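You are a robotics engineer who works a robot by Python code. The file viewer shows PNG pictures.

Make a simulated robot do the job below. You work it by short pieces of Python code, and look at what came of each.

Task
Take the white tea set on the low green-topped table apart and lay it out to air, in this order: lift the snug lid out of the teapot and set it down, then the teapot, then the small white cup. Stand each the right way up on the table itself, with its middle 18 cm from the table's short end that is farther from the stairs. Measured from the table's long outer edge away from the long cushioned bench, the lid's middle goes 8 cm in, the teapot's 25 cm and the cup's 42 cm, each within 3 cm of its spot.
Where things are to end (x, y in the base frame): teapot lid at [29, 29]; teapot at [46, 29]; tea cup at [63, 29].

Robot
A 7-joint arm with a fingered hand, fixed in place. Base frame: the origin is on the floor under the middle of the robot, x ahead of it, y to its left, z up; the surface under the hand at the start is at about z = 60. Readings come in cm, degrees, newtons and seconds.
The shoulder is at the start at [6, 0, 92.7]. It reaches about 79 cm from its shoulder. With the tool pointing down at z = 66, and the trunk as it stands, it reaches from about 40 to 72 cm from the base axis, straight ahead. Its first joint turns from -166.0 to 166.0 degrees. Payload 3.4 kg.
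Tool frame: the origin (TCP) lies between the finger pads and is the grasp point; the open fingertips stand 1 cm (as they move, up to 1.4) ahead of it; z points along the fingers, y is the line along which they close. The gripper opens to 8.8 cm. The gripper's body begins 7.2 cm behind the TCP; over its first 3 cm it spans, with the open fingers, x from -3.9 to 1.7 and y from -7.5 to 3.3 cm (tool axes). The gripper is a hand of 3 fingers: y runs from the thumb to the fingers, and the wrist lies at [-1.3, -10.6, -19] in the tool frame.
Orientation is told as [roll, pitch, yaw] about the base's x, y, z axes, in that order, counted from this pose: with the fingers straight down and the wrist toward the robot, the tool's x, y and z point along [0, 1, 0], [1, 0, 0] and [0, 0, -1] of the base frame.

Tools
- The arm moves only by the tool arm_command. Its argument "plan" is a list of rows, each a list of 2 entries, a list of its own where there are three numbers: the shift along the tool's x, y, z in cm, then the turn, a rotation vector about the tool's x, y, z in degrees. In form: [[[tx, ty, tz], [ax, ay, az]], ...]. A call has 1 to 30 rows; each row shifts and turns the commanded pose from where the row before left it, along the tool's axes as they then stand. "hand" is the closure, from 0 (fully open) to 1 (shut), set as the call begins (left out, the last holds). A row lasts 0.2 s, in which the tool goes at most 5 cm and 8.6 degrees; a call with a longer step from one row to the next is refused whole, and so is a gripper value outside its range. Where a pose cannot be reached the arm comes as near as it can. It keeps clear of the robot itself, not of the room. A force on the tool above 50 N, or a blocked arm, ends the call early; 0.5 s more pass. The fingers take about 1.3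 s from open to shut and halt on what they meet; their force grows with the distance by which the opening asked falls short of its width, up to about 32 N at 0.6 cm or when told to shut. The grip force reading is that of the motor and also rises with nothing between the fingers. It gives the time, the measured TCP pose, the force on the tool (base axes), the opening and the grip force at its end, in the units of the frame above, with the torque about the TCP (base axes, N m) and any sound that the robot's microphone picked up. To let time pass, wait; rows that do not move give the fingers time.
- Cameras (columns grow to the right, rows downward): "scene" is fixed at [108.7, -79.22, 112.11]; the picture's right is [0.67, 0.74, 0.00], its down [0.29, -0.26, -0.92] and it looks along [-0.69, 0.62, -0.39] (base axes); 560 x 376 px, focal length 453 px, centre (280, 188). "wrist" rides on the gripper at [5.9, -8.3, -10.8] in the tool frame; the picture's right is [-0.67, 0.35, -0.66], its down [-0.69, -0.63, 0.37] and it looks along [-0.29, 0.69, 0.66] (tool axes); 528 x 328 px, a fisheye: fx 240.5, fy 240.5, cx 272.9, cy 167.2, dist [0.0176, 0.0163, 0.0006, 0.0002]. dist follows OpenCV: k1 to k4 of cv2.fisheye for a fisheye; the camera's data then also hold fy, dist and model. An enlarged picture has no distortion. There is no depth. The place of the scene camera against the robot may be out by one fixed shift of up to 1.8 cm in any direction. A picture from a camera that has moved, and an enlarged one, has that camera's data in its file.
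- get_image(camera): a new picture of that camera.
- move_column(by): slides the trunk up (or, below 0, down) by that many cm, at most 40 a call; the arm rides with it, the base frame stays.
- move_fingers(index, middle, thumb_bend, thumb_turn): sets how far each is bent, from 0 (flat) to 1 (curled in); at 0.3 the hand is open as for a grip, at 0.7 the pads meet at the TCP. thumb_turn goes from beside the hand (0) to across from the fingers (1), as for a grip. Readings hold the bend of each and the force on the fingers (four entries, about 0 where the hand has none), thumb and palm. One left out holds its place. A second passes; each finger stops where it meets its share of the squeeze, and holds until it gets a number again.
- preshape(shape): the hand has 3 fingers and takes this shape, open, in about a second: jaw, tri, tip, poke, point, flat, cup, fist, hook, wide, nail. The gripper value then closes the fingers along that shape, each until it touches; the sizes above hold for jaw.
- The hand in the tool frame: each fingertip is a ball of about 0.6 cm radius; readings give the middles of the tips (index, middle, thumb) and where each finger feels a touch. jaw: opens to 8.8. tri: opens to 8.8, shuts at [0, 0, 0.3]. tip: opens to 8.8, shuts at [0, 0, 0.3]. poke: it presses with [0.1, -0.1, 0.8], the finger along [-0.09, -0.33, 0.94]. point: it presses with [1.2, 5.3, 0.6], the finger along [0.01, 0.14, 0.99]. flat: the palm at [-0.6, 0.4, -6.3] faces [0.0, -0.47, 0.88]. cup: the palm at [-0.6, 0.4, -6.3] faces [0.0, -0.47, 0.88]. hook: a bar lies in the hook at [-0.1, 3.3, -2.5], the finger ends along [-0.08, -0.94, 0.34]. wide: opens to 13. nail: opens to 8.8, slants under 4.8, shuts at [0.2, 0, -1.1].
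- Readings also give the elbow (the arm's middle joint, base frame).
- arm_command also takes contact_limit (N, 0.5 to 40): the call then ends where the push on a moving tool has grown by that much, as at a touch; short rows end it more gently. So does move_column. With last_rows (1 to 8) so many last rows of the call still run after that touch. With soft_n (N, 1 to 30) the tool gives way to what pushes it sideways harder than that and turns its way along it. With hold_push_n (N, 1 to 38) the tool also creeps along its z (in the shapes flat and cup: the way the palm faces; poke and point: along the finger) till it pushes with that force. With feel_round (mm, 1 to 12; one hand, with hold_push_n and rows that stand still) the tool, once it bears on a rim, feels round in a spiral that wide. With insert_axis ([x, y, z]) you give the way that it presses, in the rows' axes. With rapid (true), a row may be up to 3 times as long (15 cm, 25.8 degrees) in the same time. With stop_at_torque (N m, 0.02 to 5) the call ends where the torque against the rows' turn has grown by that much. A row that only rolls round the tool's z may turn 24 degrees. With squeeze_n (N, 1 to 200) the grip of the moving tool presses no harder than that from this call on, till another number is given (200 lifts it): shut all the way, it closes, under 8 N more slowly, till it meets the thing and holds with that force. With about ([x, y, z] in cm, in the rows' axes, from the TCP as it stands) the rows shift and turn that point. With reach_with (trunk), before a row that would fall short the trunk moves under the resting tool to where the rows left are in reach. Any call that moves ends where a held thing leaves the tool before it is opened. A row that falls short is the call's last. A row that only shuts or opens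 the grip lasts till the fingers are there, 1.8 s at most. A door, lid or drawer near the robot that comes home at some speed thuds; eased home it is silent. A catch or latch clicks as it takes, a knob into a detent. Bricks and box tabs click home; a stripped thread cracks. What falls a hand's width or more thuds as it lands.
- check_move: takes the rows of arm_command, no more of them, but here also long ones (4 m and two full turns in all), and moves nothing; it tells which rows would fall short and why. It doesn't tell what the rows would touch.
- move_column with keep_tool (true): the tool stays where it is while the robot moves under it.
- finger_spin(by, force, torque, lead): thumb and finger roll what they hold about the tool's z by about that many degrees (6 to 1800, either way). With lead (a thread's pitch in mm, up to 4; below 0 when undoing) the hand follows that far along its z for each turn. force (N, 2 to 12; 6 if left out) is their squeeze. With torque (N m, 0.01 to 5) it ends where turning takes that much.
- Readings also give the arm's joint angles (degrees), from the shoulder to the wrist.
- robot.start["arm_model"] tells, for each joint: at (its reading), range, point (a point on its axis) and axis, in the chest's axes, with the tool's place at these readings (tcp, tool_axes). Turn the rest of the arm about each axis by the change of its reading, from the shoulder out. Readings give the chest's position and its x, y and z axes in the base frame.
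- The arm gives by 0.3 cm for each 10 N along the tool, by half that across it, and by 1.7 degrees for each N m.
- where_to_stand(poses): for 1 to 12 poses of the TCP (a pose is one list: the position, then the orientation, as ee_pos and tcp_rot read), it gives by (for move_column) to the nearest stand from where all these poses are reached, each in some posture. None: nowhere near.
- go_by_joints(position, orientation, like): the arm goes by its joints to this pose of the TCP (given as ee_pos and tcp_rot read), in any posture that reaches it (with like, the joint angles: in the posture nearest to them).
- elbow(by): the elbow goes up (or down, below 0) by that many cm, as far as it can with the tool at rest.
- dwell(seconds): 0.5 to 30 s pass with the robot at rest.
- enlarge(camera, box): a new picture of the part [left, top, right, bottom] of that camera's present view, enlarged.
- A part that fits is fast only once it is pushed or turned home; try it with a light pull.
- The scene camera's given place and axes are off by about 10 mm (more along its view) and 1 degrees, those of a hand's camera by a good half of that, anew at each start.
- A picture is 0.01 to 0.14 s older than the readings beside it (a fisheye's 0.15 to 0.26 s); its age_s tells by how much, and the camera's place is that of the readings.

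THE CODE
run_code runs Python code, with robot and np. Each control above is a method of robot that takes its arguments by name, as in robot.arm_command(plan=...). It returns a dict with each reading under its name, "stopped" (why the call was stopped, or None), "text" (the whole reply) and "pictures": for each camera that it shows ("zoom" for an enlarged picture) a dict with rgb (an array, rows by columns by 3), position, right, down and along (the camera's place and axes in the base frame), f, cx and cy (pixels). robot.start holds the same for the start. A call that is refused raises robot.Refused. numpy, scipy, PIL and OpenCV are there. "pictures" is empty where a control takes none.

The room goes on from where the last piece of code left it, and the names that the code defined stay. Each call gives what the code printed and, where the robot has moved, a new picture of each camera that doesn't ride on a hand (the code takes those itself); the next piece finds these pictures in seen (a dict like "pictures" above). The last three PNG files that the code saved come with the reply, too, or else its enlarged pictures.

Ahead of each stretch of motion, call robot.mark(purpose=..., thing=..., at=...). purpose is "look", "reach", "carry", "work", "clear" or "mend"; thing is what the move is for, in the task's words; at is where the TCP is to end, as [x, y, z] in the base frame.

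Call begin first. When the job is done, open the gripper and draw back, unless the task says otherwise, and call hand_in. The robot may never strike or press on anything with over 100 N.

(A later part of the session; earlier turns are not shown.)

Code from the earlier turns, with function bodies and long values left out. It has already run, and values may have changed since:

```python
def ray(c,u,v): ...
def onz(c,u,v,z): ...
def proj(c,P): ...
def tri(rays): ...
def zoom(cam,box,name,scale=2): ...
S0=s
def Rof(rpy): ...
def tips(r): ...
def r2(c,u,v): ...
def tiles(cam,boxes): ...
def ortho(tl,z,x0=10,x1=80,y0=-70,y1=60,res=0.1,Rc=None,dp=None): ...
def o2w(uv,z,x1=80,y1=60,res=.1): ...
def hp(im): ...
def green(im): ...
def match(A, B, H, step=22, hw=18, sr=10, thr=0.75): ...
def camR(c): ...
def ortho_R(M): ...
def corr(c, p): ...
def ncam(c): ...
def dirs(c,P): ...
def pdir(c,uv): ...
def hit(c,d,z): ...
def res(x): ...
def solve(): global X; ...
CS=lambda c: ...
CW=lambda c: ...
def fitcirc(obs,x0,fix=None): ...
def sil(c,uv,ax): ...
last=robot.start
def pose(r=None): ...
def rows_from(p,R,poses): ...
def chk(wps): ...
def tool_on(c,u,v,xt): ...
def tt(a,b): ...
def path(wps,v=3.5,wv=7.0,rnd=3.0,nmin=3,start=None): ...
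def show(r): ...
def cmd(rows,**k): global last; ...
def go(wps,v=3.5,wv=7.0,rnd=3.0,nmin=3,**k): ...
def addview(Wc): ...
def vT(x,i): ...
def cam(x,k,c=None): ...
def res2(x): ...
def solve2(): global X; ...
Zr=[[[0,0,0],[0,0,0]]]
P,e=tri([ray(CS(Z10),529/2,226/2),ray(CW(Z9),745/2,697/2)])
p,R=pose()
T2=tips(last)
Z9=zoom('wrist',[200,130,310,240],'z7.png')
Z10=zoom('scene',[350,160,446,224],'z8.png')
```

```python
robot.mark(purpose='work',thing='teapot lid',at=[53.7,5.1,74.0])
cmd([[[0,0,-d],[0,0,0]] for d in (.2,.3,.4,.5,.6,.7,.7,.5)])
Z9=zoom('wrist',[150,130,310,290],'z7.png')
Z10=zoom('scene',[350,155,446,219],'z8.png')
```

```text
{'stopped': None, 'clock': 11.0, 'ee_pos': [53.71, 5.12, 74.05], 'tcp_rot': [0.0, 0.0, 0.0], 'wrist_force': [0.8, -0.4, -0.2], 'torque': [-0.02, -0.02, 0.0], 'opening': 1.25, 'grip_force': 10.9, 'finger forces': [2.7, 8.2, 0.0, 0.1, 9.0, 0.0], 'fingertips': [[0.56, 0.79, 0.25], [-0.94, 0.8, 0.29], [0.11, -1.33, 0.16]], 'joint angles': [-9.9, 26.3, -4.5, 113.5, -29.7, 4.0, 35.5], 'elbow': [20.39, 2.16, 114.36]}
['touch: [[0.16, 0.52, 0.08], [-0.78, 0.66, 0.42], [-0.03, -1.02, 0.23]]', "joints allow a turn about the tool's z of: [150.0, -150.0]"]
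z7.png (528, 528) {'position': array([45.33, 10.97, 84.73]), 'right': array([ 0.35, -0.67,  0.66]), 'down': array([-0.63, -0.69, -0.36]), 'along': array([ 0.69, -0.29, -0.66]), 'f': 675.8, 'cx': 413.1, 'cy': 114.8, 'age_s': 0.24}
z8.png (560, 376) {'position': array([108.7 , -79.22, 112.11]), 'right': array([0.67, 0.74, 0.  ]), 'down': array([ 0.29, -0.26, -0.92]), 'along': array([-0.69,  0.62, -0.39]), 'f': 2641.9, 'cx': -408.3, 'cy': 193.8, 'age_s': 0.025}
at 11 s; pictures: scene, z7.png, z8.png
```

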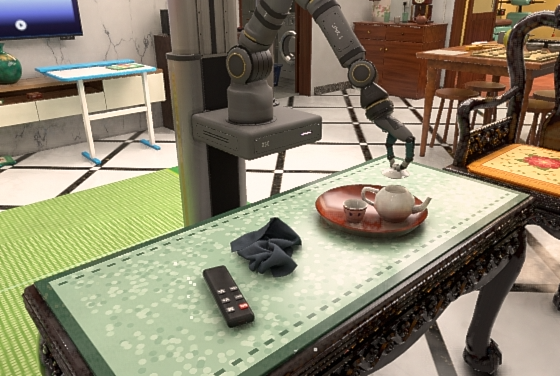

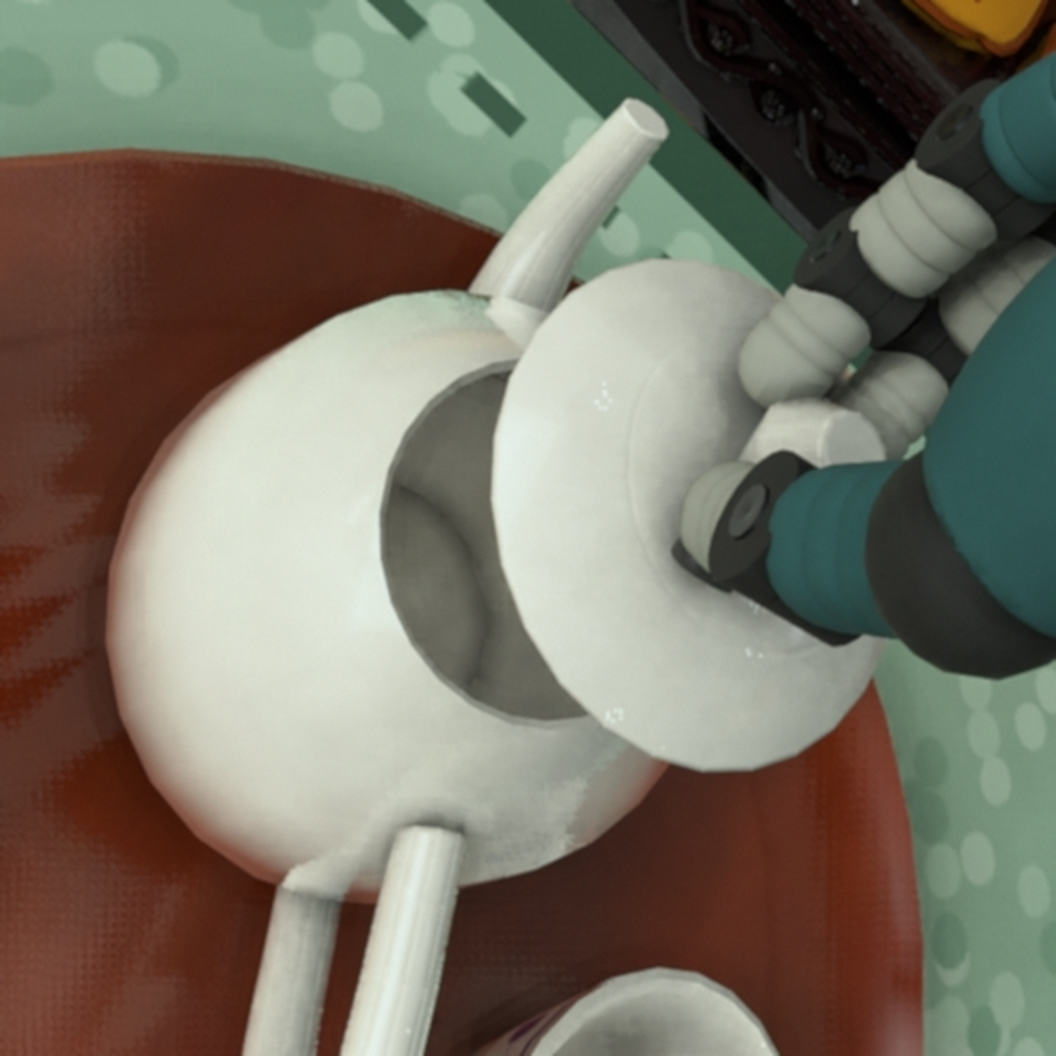

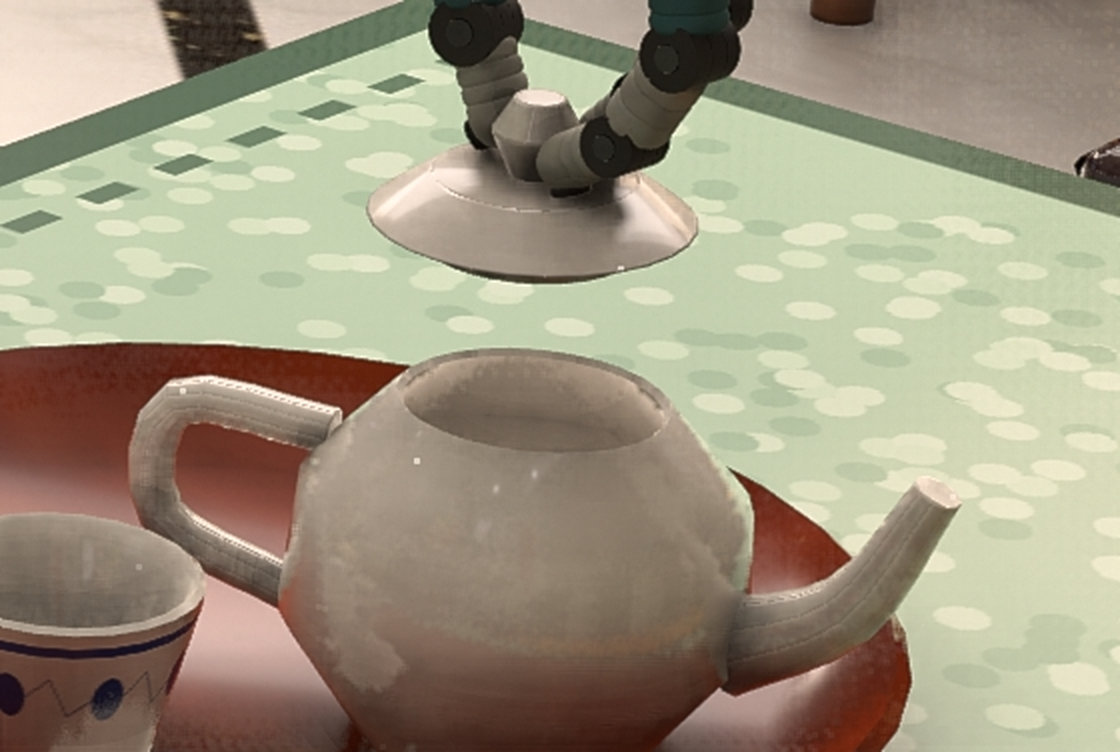

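```python
Zp_s,Zp_w=Z10,Z9
off=np.array([-0.35,-0.25,0])
tg=np.array([29,29,0])-Rof([0,0,-25])@off;print(tg)
robot.mark(purpose='carry',thing='teapot lid',at=[tg[0],tg[1],62.6])
rows=path([[tg[0]+8,tg[1]-8,73,0,0,-18],[tg[0],tg[1],69,0,0,-25],[tg[0],tg[1],63.8,0,0,-25]],v=3.2,rnd=4)
print(len(rows),robot.check_move(plan=rows)['text'])
cmd(rows)
Z9=zoom('wrist',[150,130,310,290],'z7.png')
u,v=proj(CS(S0),[29,29,62])[0];print(u,v)
Z10=zoom('scene',[int(u-48),int(v-36),int(u+48),int(v+28)],'z8.png')
```

```text
[29.37 29.21  0.  ]
15 every row is in reach
fingertips at the last pose, as now bent (base frame): [[30.3, 29.3, 63.6], [29.8, 28.0, 63.5], [28.3, 29.8, 63.6]]
{'stopped': None, 'clock': 14.8, 'ee_pos': [29.27, 29.0, 63.68], 'tcp_rot': [-0.2, 0.2, -25.0], 'wrist_force': [0.7, 0.1, 0.6], 'torque': [0.02, 0.0, -0.01], 'opening': 1.29, 'grip_force': 11.3, 'finger forces': [3.2, 10.6, 0.0, 0.0, 11.7, 0.1], 'fingertips': [[0.48, 0.76, 0.16], [-0.9, 0.96, 0.38], [-0.03, -1.29, 0.13]], 'joint angles': [-104.1, 50.9, -39.3, 115.8, -14.1, 28.5, 112.7], 'elbow': [2.73, 21.44, 107.22]}
['touch: [[0.21, 0.46, 0.02], [-0.71, 0.7, 0.4], [-0.01, -1.02, 0.24]]', "joints allow a turn about the tool's z of: [130.0, -10.0]"]
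z7.png (528, 528) {'position': array([24.26, 38.07, 74.32]), 'right': array([ 0.04, -0.75,  0.66]), 'down': array([-0.86, -0.35, -0.36]), 'along': array([ 0.5 , -0.55, -0.66]), 'f': 675.8, 'cx': 413.1, 'cy': 114.8, 'age_s': 0.24}
371.8627021654538 163.35299728451156
z8.png (560, 376) {'position': array([108.7 , -79.22, 112.11]), 'right': array([0.67, 0.74, 0.  ]), 'down': array([ 0.29, -0.26, -0.92]), 'along': array([-0.69,  0.62, -0.39]), 'f': 2641.9, 'cx': -250.8, 'cy': 357.2, 'age_s': 0.025}
at 15 s; pictures: scene, z7.png, z8.png
```

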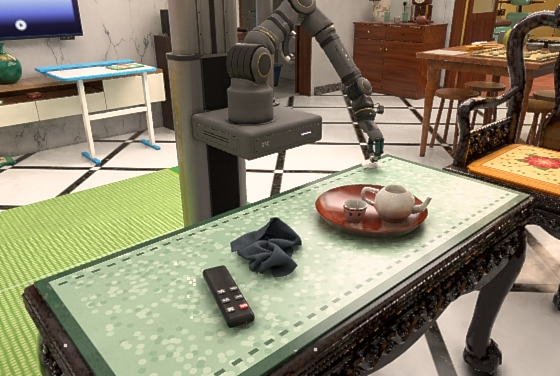

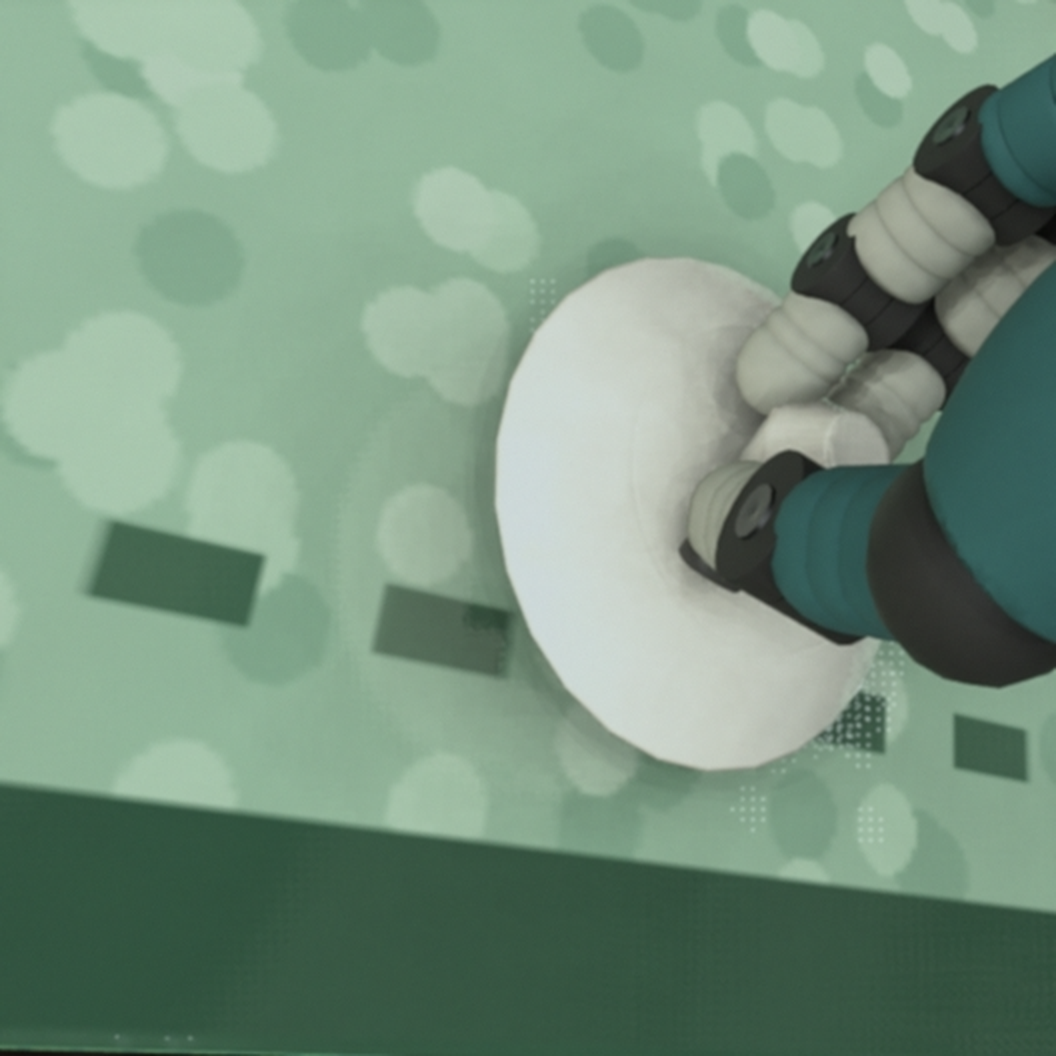

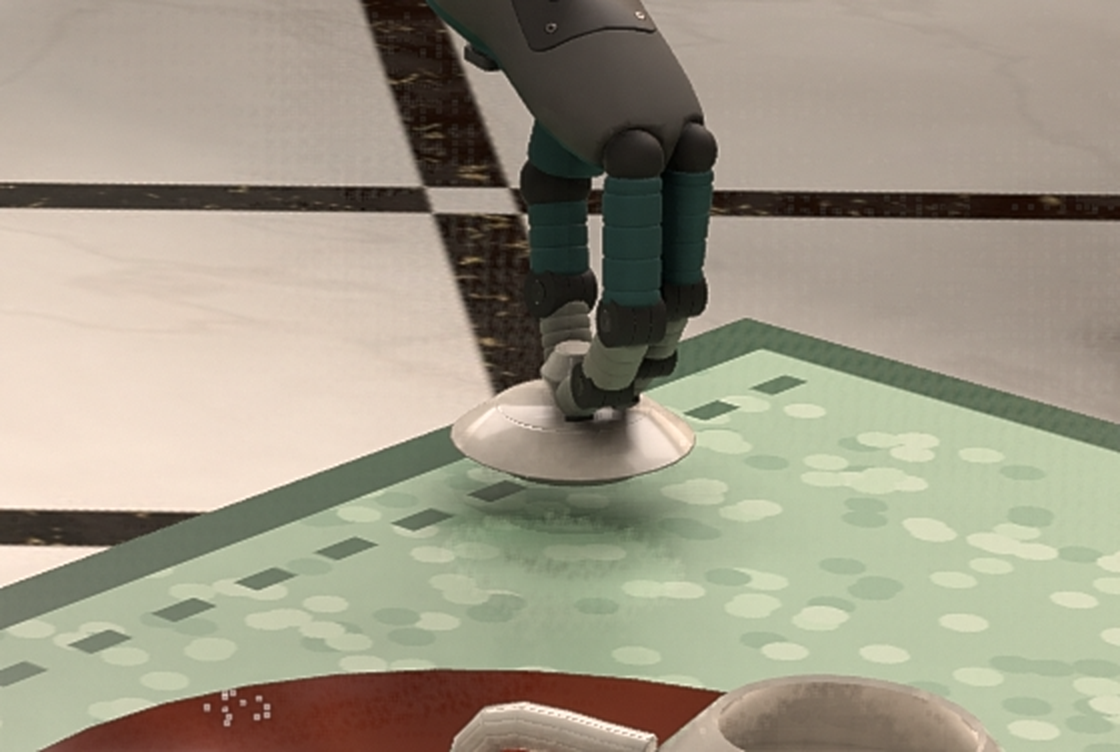

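```python
robot.mark(purpose='carry',thing='teapot lid',at=[29.3,29.1,62.5])
cmd([[[0,0,d],[0,0,0]] for d in (.3,.3,.2,.15,.15,.15,.15,.15,.15,.15)],contact_limit=2.5)
Z9=zoom('wrist',[150,130,310,290],'z7.png')
Z10=zoom('scene',[int(u-30),int(v-20),int(u+30),int(v+20)],'z8.png')
```

```text
{'stopped': "stopped in row 9: the force on the tool changed by as much as was asked; the commanded pose now lies on the row's line, as far along as the tool got", 'clock': 17.1, 'ee_pos': [29.4, 29.09, 62.57], 'tcp_rot': [-0.2, 0.2, -25.0], 'wrist_force': [-0.3, 1.2, 1.2], 'torque': [-0.02, -0.02, 0.01], 'opening': 1.24, 'grip_force': 13.0, 'finger forces': [4.3, 11.1, 0.0, 0.0, 13.1, 0.0], 'fingertips': [[0.48, 0.76, 0.16], [-0.9, 0.96, 0.38], [-0.02, -1.28, 0.28]], 'joint angles': [-103.5, 53.2, -38.3, 114.9, -13.4, 27.4, 113.3], 'elbow': [2.96, 22.3, 105.97]}
['touch: [[0.19, 0.41, 0.01], [-0.71, 0.7, 0.42], [-0.02, -1.11, 0.24]]', "joints allow a turn about the tool's z of: [130.0, -20.0]", "stopped in row 9: the force on the tool changed by as much as was asked; the commanded pose now lies on the row's line, as far along as the tool got"]
z7.png (528, 528) {'position': array([24.26, 38.05, 73.18]), 'right': array([ 0.04, -0.75,  0.66]), 'down': array([-0.86, -0.36, -0.36]), 'along': array([ 0.51, -0.55, -0.66]), 'f': 675.8, 'cx': 413.1, 'cy': 114.8, 'age_s': 0.247}
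z8.png (560, 376) {'position': array([108.7 , -79.22, 112.11]), 'right': array([0.67, 0.74, 0.  ]), 'down': array([ 0.29, -0.26, -0.92]), 'along': array([-0.69,  0.62, -0.39]), 'f': 4227.0, 'cx': -569.3, 'cy': 421.3, 'age_s': 0.031}
at 17 s; pictures: scene, z7.png, z8.png
```

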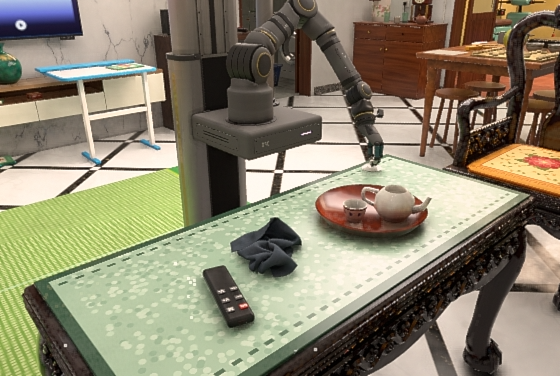

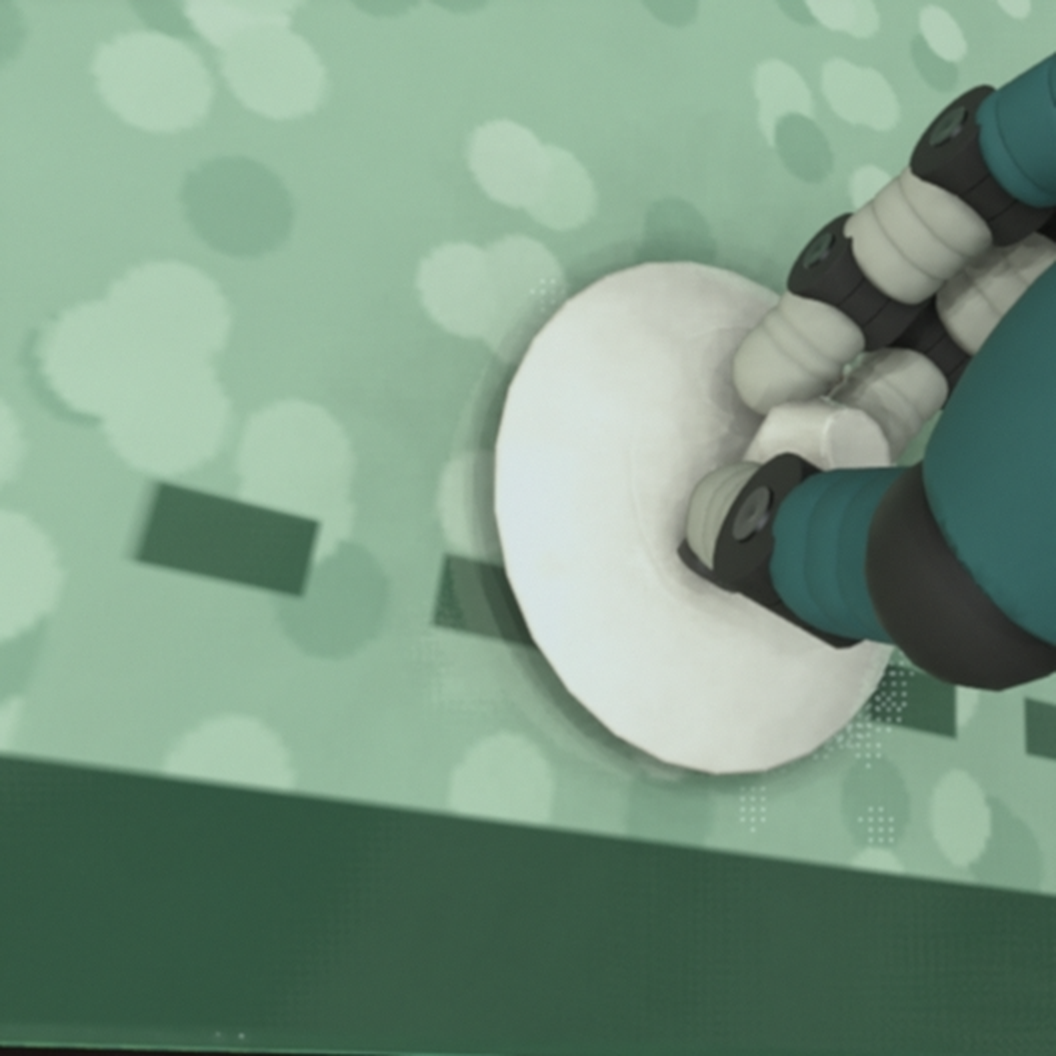

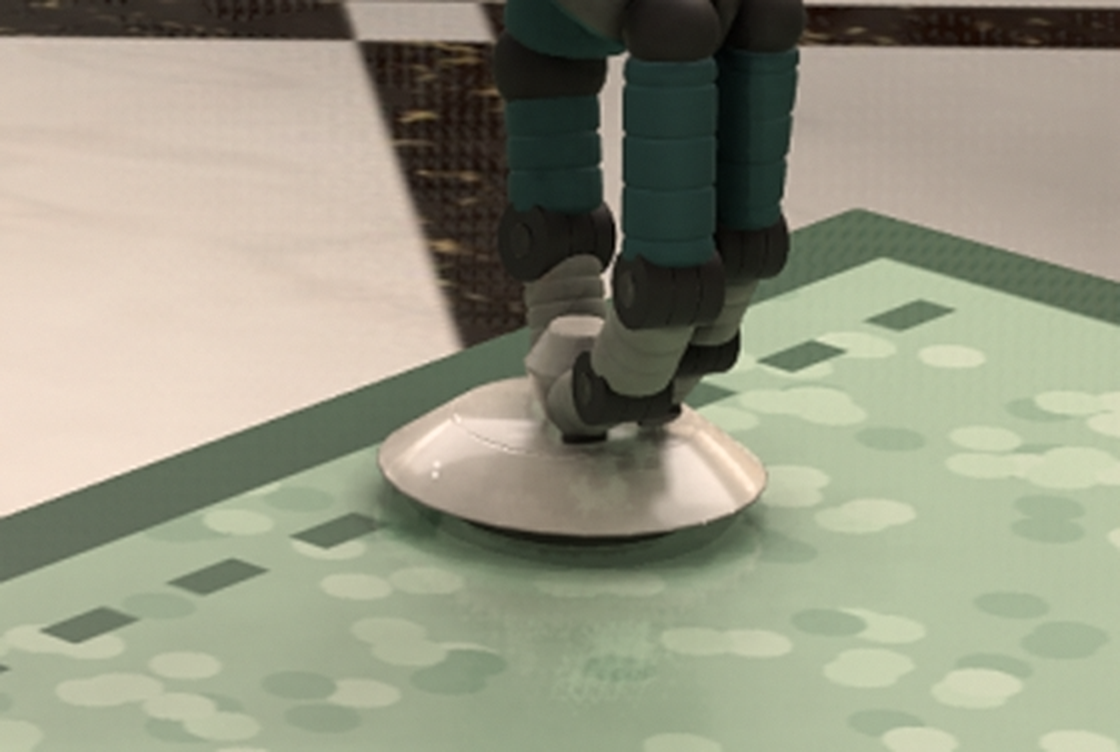

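```python
robot.mark(purpose='clear',thing='teapot lid',at=[29.4,29.1,62.6])
last=robot.preshape(shape='wide');show(last);print(last['bend'])
Z10=zoom('scene',[int(u-48),int(v-42),int(u+48),int(v+22)],'z8.png')
Z9=zoom('wrist',[150,100,370,320],'z7.png')
pot=fitcirc([(CS(Zp_s),[(400,385),(430,358),(510,348),(600,361),(660,390),(673,412),(640,443),(560,452),(470,438),(415,412)]),(CW(Zp_w),[(380,530),(392,455),(435,398),(500,362),(385,580),(420,660),(480,710),(545,728)])],[54,5,68,2.7])
print('spout',tri([ray(CS(Zp_s),938/2,493/2),ray(CW(Zp_w),647/2,120/2)]))
sil(CS(Zp_s),[(400,378),(345,420),(300,465),(290,530),(279,595),(310,665),(350,735),(673,405),(715,455),(750,500),(753,540),(724,680),(680,730)],pot)
```

```text
{'stopped': None, 'clock': 18.0, 'ee_pos': [29.41, 29.1, 62.57], 'tcp_rot': [-0.2, 0.2, -25.0], 'wrist_force': [-0.2, -0.2, 0.8], 'torque': [0.0, -0.01, 0.03], 'opening': 12.38, 'grip_force': 0.0, 'finger forces': [0.1, 0.1, 0.0, 0.0, 0.0, 0.0], 'fingertips': [[0.49, 6.68, -0.9], [-0.87, 6.68, -0.85], [-0.01, -6.82, -0.99]], 'joint angles': [-103.5, 53.3, -38.3, 114.8, -13.4, 27.3, 113.3], 'elbow': [3.03, 22.28, 106.38]}
[0.17, 0.19, 0.0, 1.0]
z8.png (560, 376) {'position': array([108.7 , -79.22, 112.11]), 'right': array([0.67, 0.74, 0.  ]), 'down': array([ 0.29, -0.26, -0.92]), 'along': array([-0.69,  0.62, -0.39]), 'f': 2641.9, 'cx': -250.8, 'cy': 392.2, 'age_s': 0.035}
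z7.png (528, 528) {'position': array([24.26, 38.06, 73.18]), 'right': array([ 0.04, -0.75,  0.66]), 'down': array([-0.86, -0.36, -0.36]), 'along': array([ 0.51, -0.55, -0.66]), 'f': 464.1, 'cx': 299.8, 'cy': 150.0, 'age_s': 0.25}
[53.87  4.92 68.18  2.66] rms 0.044
spout (array([61.45,  7.46, 67.83]), [np.float64(0.00019140628668683953), np.float64(0.0001914062866784353)])
(400, 378) z 68.38 r 2.64
(345, 420) z 67.37 r 3.65
(300, 465) z 66.31 r 4.47
(290, 530) z 64.85 r 4.56
(279, 595) z 63.36 r 4.67
(310, 665) z 61.82 r 3.93
(350, 735) z 60.29 r 3.00
(673, 405) z 68.36 r 2.70
(715, 455) z 67.40 r 3.61
(750, 500) z 66.52 r 4.37
(753, 540) z 65.67 r 4.52
(724, 680) z 62.51 r 4.29
(680, 730) z 61.25 r 3.55
at 18 s; pictures: scene, z8.png, z7.png
```

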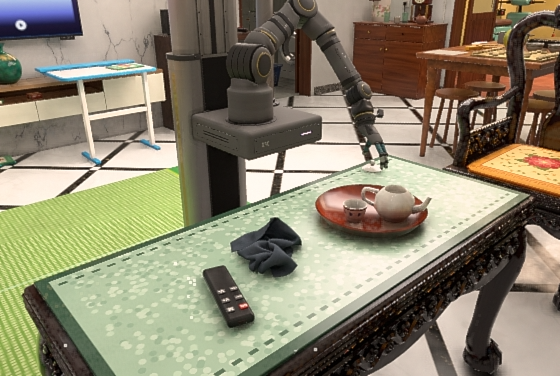

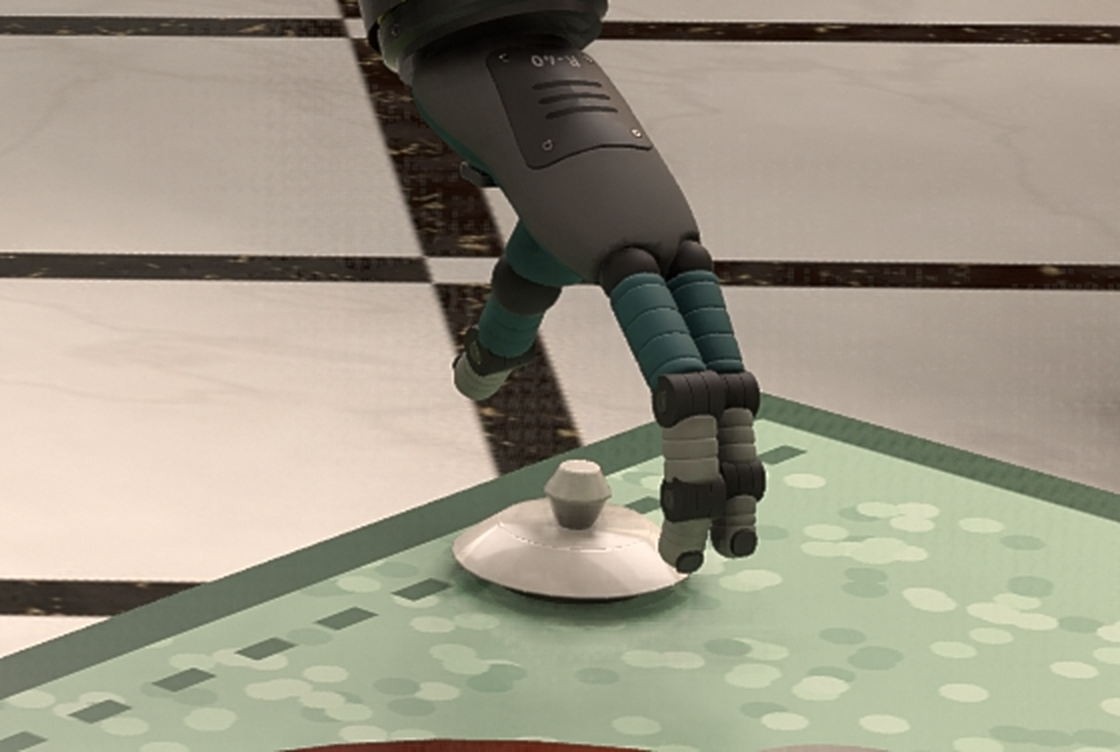

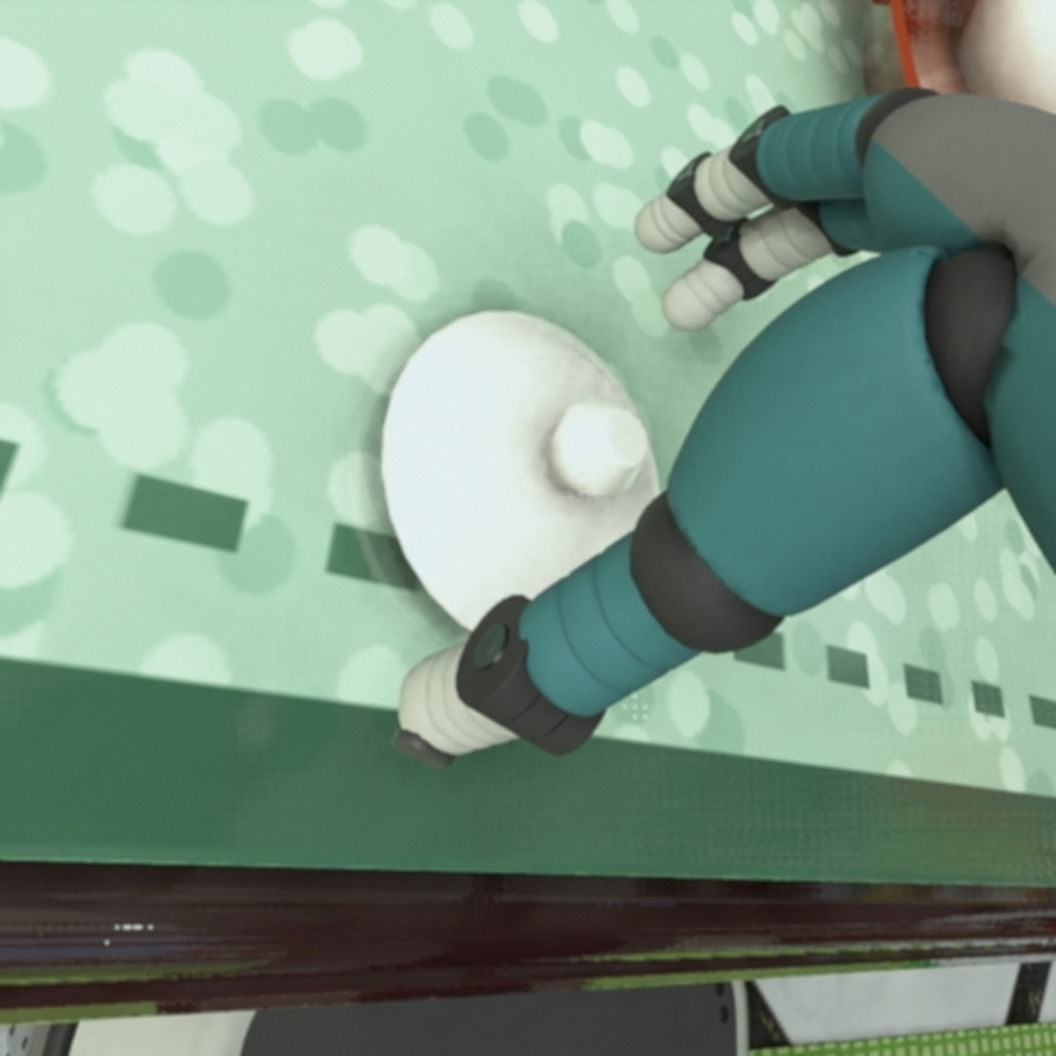

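```python
p,R=pose()
def tt2(a,b):
    P,e=tri([ray(CS(Z10),a[0]/2,a[1]/2),ray(CW(Z9),b[0]/2,b[1]/2)]);return np.round(R.T@(P-p),2),np.round(e[0],2)
for n,a,b in [('th tip',(476,378),(440,705)),('th ip',(495,353),(530,675)),('th mcp',(526,281),(708,570)),('i tip',(733,535),(660,228)),('i dip',(738,480),(700,198)),('i pip',(733,395),(768,160)),('i mcp',(693,256),(905,130)),('m tip',(682,550),(690,305)),('m dip',(694,498),(740,258))]:
    print(n,*tt2(a,b))
print('lid knob',tri([ray(CS(Z10),579/2,466/2),ray(CW(Z9),622/2,440/2)]))
# wrist only, on planes of tool x
for n,b,xt in [('th tip',(440,705),0),('th ip',(530,675),0.15),('th mcp',(708,570),.3),('i tip',(660,228),.49),('i dip',(700,198),.55),('i pip',(768,160),.65),('i mcp',(905,130),.8)]:
    print(n,tool_on(CW(Z9),*b,xt))
Z11=zoom('scene',[360,172,440,228],'z8.png')
```

```text
th tip [ 0.07 -5.6  -0.85] 0.53
th ip [-0.07 -4.93 -1.87] 0.26
th mcp [-0.06 -3.77 -4.31] 0.13
i tip [ 0.96  5.32 -0.19] 0.35
i dip [ 1.13  5.09 -1.58] 0.32
i pip [ 1.26  4.38 -3.63] 0.25
i mcp [ 1.22  2.17 -6.7 ] 0.08
m tip [-0.45  4.87  0.19] 0.56
m dip [-0.29  5.17 -1.3 ] 0.45
lid knob (array([29.33, 28.73, 63.03]), [np.float64(0.0582762694290159), np.float64(0.058276269429012935)])
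th tip [ 0.   -4.93  0.29]
th ip [ 0.15 -4.8  -1.82]
th mcp [ 0.3  -3.94 -4.59]
i tip [0.49 5.64 0.24]
i dip [ 0.55  5.79 -0.93]
i pip [ 0.65  5.35 -2.94]
i mcp [ 0.8   2.99 -6.33]
z8.png (560, 376) {'position': array([108.7 , -79.22, 112.11]), 'right': array([0.67, 0.74, 0.  ]), 'down': array([ 0.29, -0.26, -0.92]), 'along': array([-0.69,  0.62, -0.39]), 'f': 3040.8, 'cx': -525.7, 'cy': 107.4, 'age_s': 0.035}
at 18 s; pictures: z8.png
```

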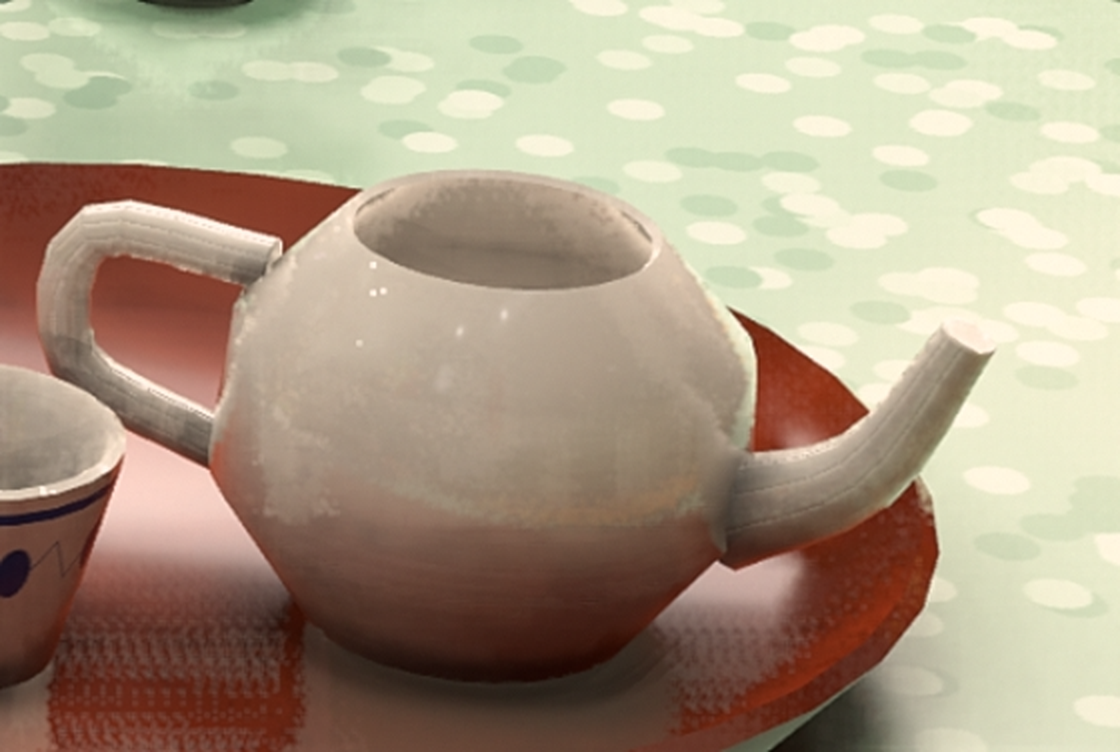

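```python
Z10=zoom('scene',[int(u-48),int(v-42),int(u+48),int(v+22)],'z8.png')
Z9=zoom('wrist',[150,100,370,320],'z7.png')
print(proj(CS(Z10),tips(last))*2,proj(CW(Z9),tips(last))*2)
```

```text
z8.png (560, 376) {'position': array([108.7 , -79.22, 112.11]), 'right': array([0.67, 0.74, 0.  ]), 'down': array([ 0.29, -0.26, -0.92]), 'along': array([-0.69,  0.62, -0.39]), 'f': 2641.9, 'cx': -250.8, 'cy': 392.2, 'age_s': 0.035}
z7.png (528, 528) {'position': array([24.26, 38.06, 73.18]), 'right': array([ 0.04, -0.75,  0.66]), 'down': array([-0.86, -0.36, -0.36]), 'along': array([ 0.51, -0.55, -0.66]), 'f': 464.1, 'cx': 299.8, 'cy': 150.0, 'age_s': 0.25}
[[731.23 529.92]
 [682.9  537.36]
 [472.17 365.26]] [[712.61 177.2 ]
 [750.94 223.64]
 [422.46 853.83]]
at 18 s; pictures: z8.png, z7.png
```

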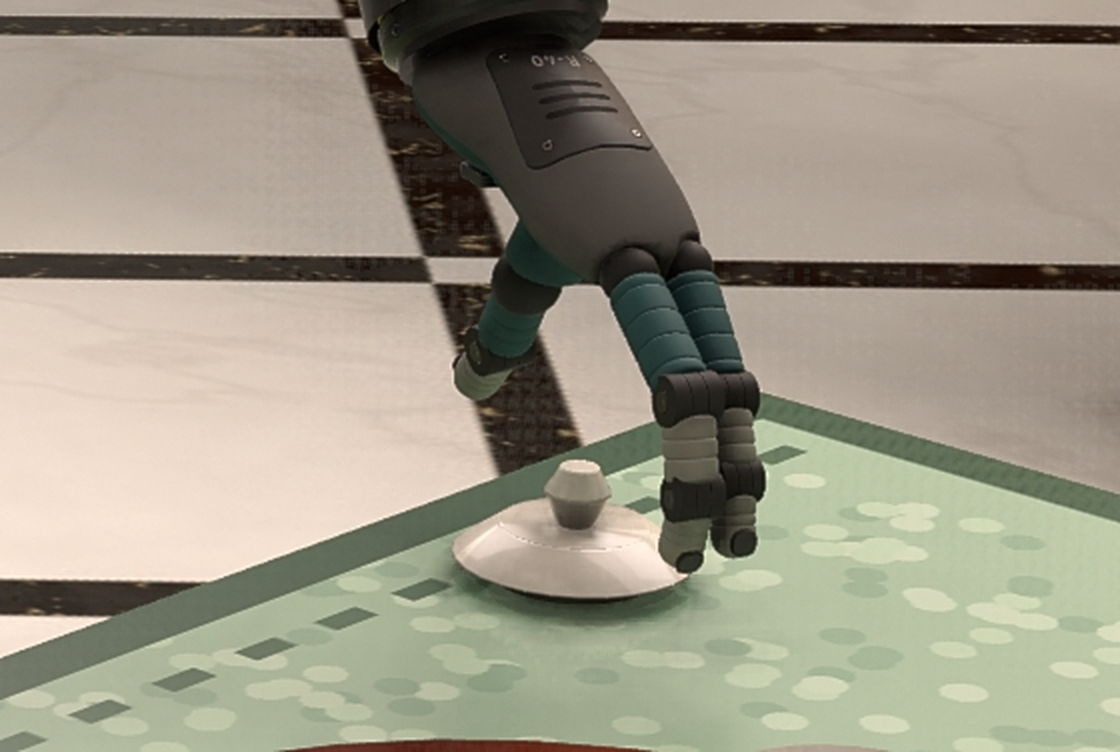

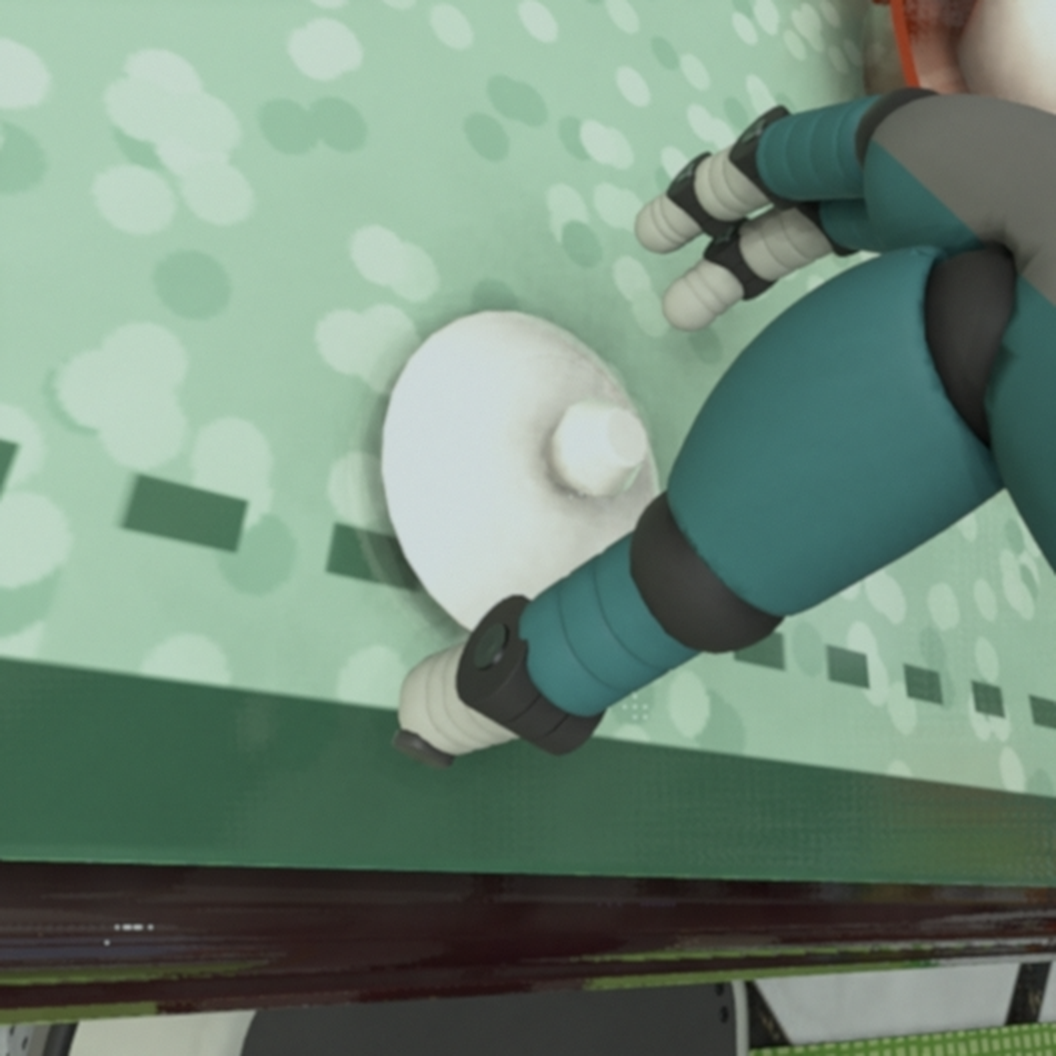

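```python
Cp=np.array([53.87,4.95,64.5]);rp=[0,-8,-71.5]
G=Cp-Rof(rp)@np.array([-0.15,1.1,-0.7]);print(G)
robot.mark(purpose='reach',thing='teapot',at=list(G))
rows=path([[29.4,29.1,69,0,0,-25],[G[0]-7,G[1]+7,75,0,-6,-62],[G[0],G[1],75,*rp],[G[0],G[1],69,*rp]],v=3.4,rnd=4)
print(len(rows),robot.check_move(plan=rows)['text'])
cmd(rows)
Z9=zoom('wrist',[130,90,370,328],'z7.png')
Z10=zoom('scene',[345,150,450,228],'z8.png')
print(tips(last),proj(CS(Z10),tips(last))*2,proj(CW(Z9),tips(last))*2)
```

```text
[53.7   5.94 63.65]
16 every row is in reach
fingertips at the last pose, as now bent (base frame): [[56.2, 0.0, 70.8], [54.9, -0.5, 70.7], [51.5, 12.5, 69.0]]
{'stopped': None, 'clock': 21.8, 'ee_pos': [53.69, 5.99, 68.91], 'tcp_rot': [-0.1, -8.1, -71.5], 'wrist_force': [0.6, -0.3, 0.5], 'torque': [0.0, -0.04, 0.04], 'opening': 12.99, 'grip_force': 0.1, 'finger forces': [0.1, 0.0, 0.0, 0.1, 0.0, 0.1], 'fingertips': [[0.51, 6.98, -1.25], [-0.85, 7.1, -1.05], [-0.03, -7.16, -1.31]], 'joint angles': [-56.3, 62.9, -47.3, 86.5, -4.9, 48.7, 102.0], 'elbow': [21.5, 18.92, 102.31]}
["joints allow a turn about the tool's z of: [80.0, -230.0]"]
z7.png (528, 528) {'position': array([56.14, 17.18, 78.39]), 'right': array([-0.56, -0.45,  0.7 ]), 'down': array([-0.83,  0.32, -0.45]), 'along': array([-0.02, -0.83, -0.55]), 'f': 408.2, 'cx': 323.9, 'cy': 158.0, 'age_s': 0.233}
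z8.png (560, 376) {'position': array([108.7 , -79.22, 112.11]), 'right': array([0.67, 0.74, 0.  ]), 'down': array([ 0.29, -0.26, -0.92]), 'along': array([-0.69,  0.62, -0.39]), 'f': 2183.2, 'cx': -286.4, 'cy': 183.2, 'age_s': 0.018}
[[56.31 -0.23 71.13]
 [55.07 -0.8  70.95]
 [51.36 12.88 69.2 ]] [[512.79 348.2 ]
 [452.25 346.53]
 [646.05 228.34]] [[751.55 198.69]
 [781.73 239.49]
 [478.96 840.33]]
at 22 s; pictures: scene, z7.png, z8.png
```

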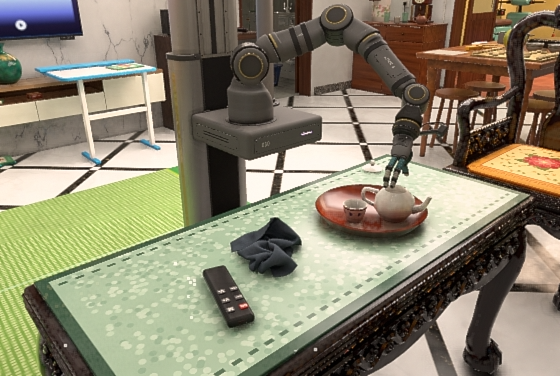

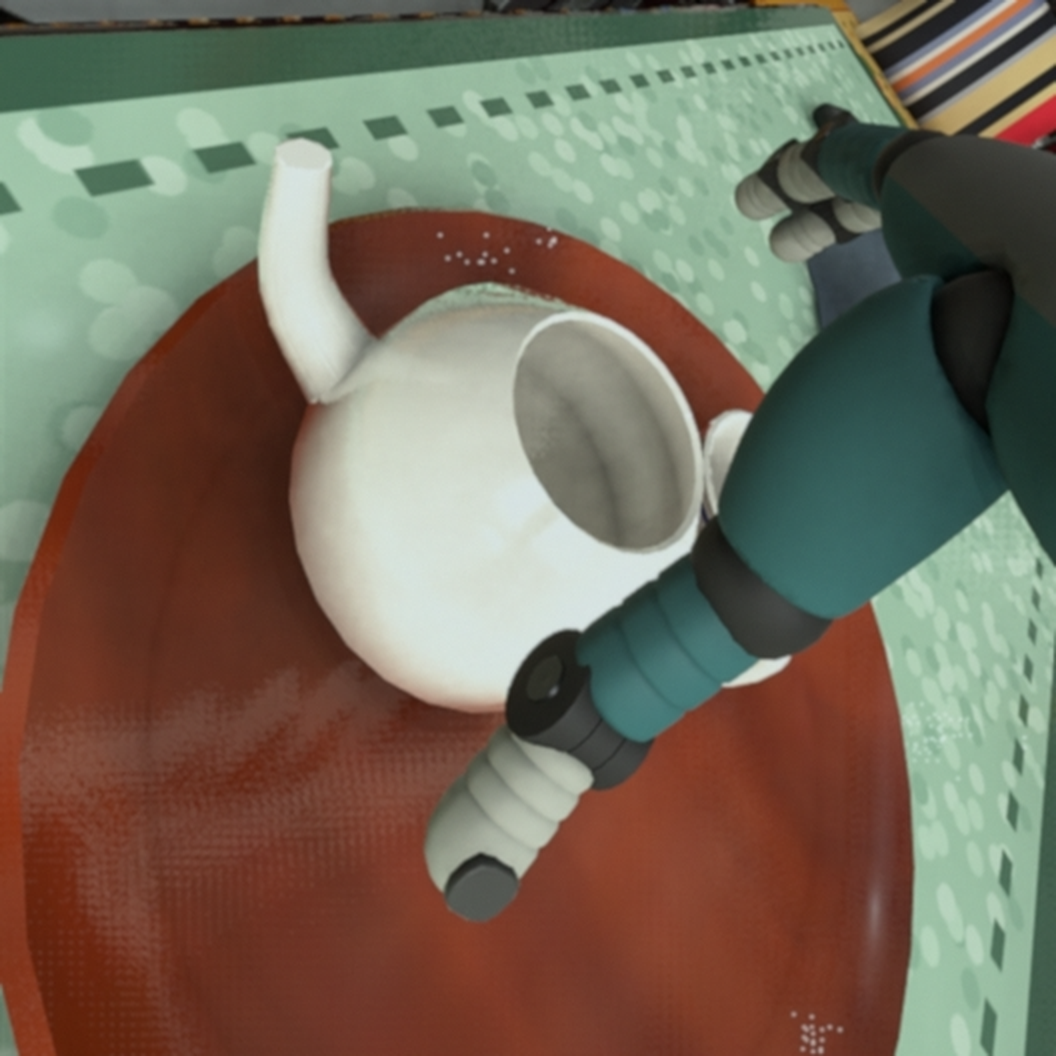

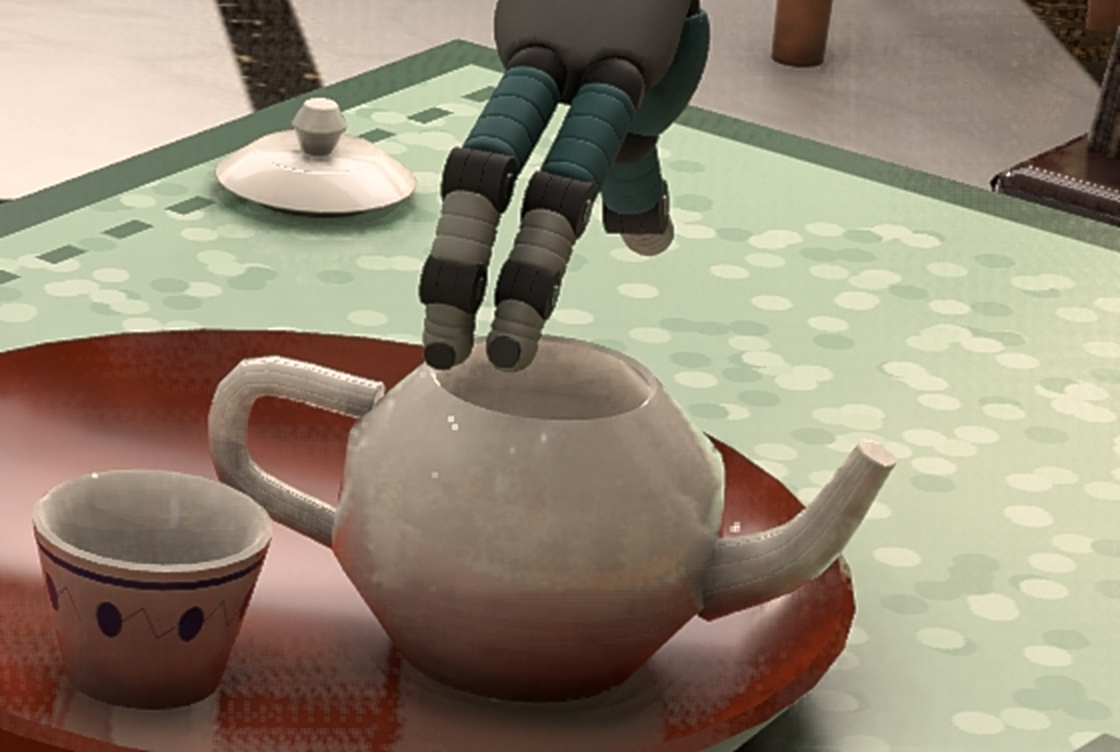

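```python
pt=fitcirc([(CS(Z10),[(428,362),(445,392),(500,413),(560,420),(625,410),(657,385),(620,352),(560,336)]),(CW(Z9),[(514,385),(530,335),(575,310),(640,335),(690,400),(704,470),(690,525),(640,552),(575,525),(530,460)])],[54,5,68,2.7])
Cp=np.array([*((pt[:2]+pot[:2])/2),64.5]);rp=[0,-6,-71.5]
G=Cp-Rof(rp)@np.array([-0.15,1.15,-0.85]);print(G)
assert np.linalg.norm(pt[:2]-pot[:2])<0.5
robot.mark(purpose='reach',thing='teapot',at=list(G))
go([[G[0],G[1],66,*rp],[*G,*rp]],v=1.2,contact_limit=3)
Z9=zoom('wrist',[130,90,370,328],'z7.png')
Z10=zoom('scene',[345,160,450,230],'z8.png')
```

```text
[53.83  4.99 68.14  2.69] rms 0.059
[53.66  6.   63.53]
{'stopped': None, 'clock': 24.9, 'ee_pos': [53.62, 6.03, 63.75], 'tcp_rot': [0.5, -6.1, -71.7], 'wrist_force': [0.1, 0.0, 0.7], 'torque': [-0.02, -0.01, -0.03], 'opening': 12.99, 'grip_force': 0.0, 'finger forces': [0.1, 0.0, 0.0, 0.1, 0.0, 0.0], 'fingertips': [[0.51, 6.98, -1.25], [-0.85, 7.1, -1.05], [-0.03, -7.16, -1.31]], 'joint angles': [-53.4, 69.0, -43.9, 84.2, -2.4, 44.3, 104.2], 'elbow': [22.96, 18.63, 99.88]}
["joints allow a turn about the tool's z of: [70.0, -220.0]"]
z7.png (528, 528) {'position': array([56.11, 16.79, 73.55]), 'right': array([-0.55, -0.48,  0.68]), 'down': array([-0.83,  0.34, -0.44]), 'along': array([-0.03, -0.81, -0.58]), 'f': 408.2, 'cx': 323.9, 'cy': 158.0, 'age_s': 0.233}
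z8.png (560, 376) {'position': array([108.7 , -79.22, 112.11]), 'right': array([0.67, 0.74, 0.  ]), 'down': array([ 0.29, -0.26, -0.92]), 'along': array([-0.69,  0.62, -0.39]), 'f': 2415.4, 'cx': -346.7, 'cy': 150.7, 'age_s': 0.017}
at 25 s; pictures: scene, z7.png, z8.png
```

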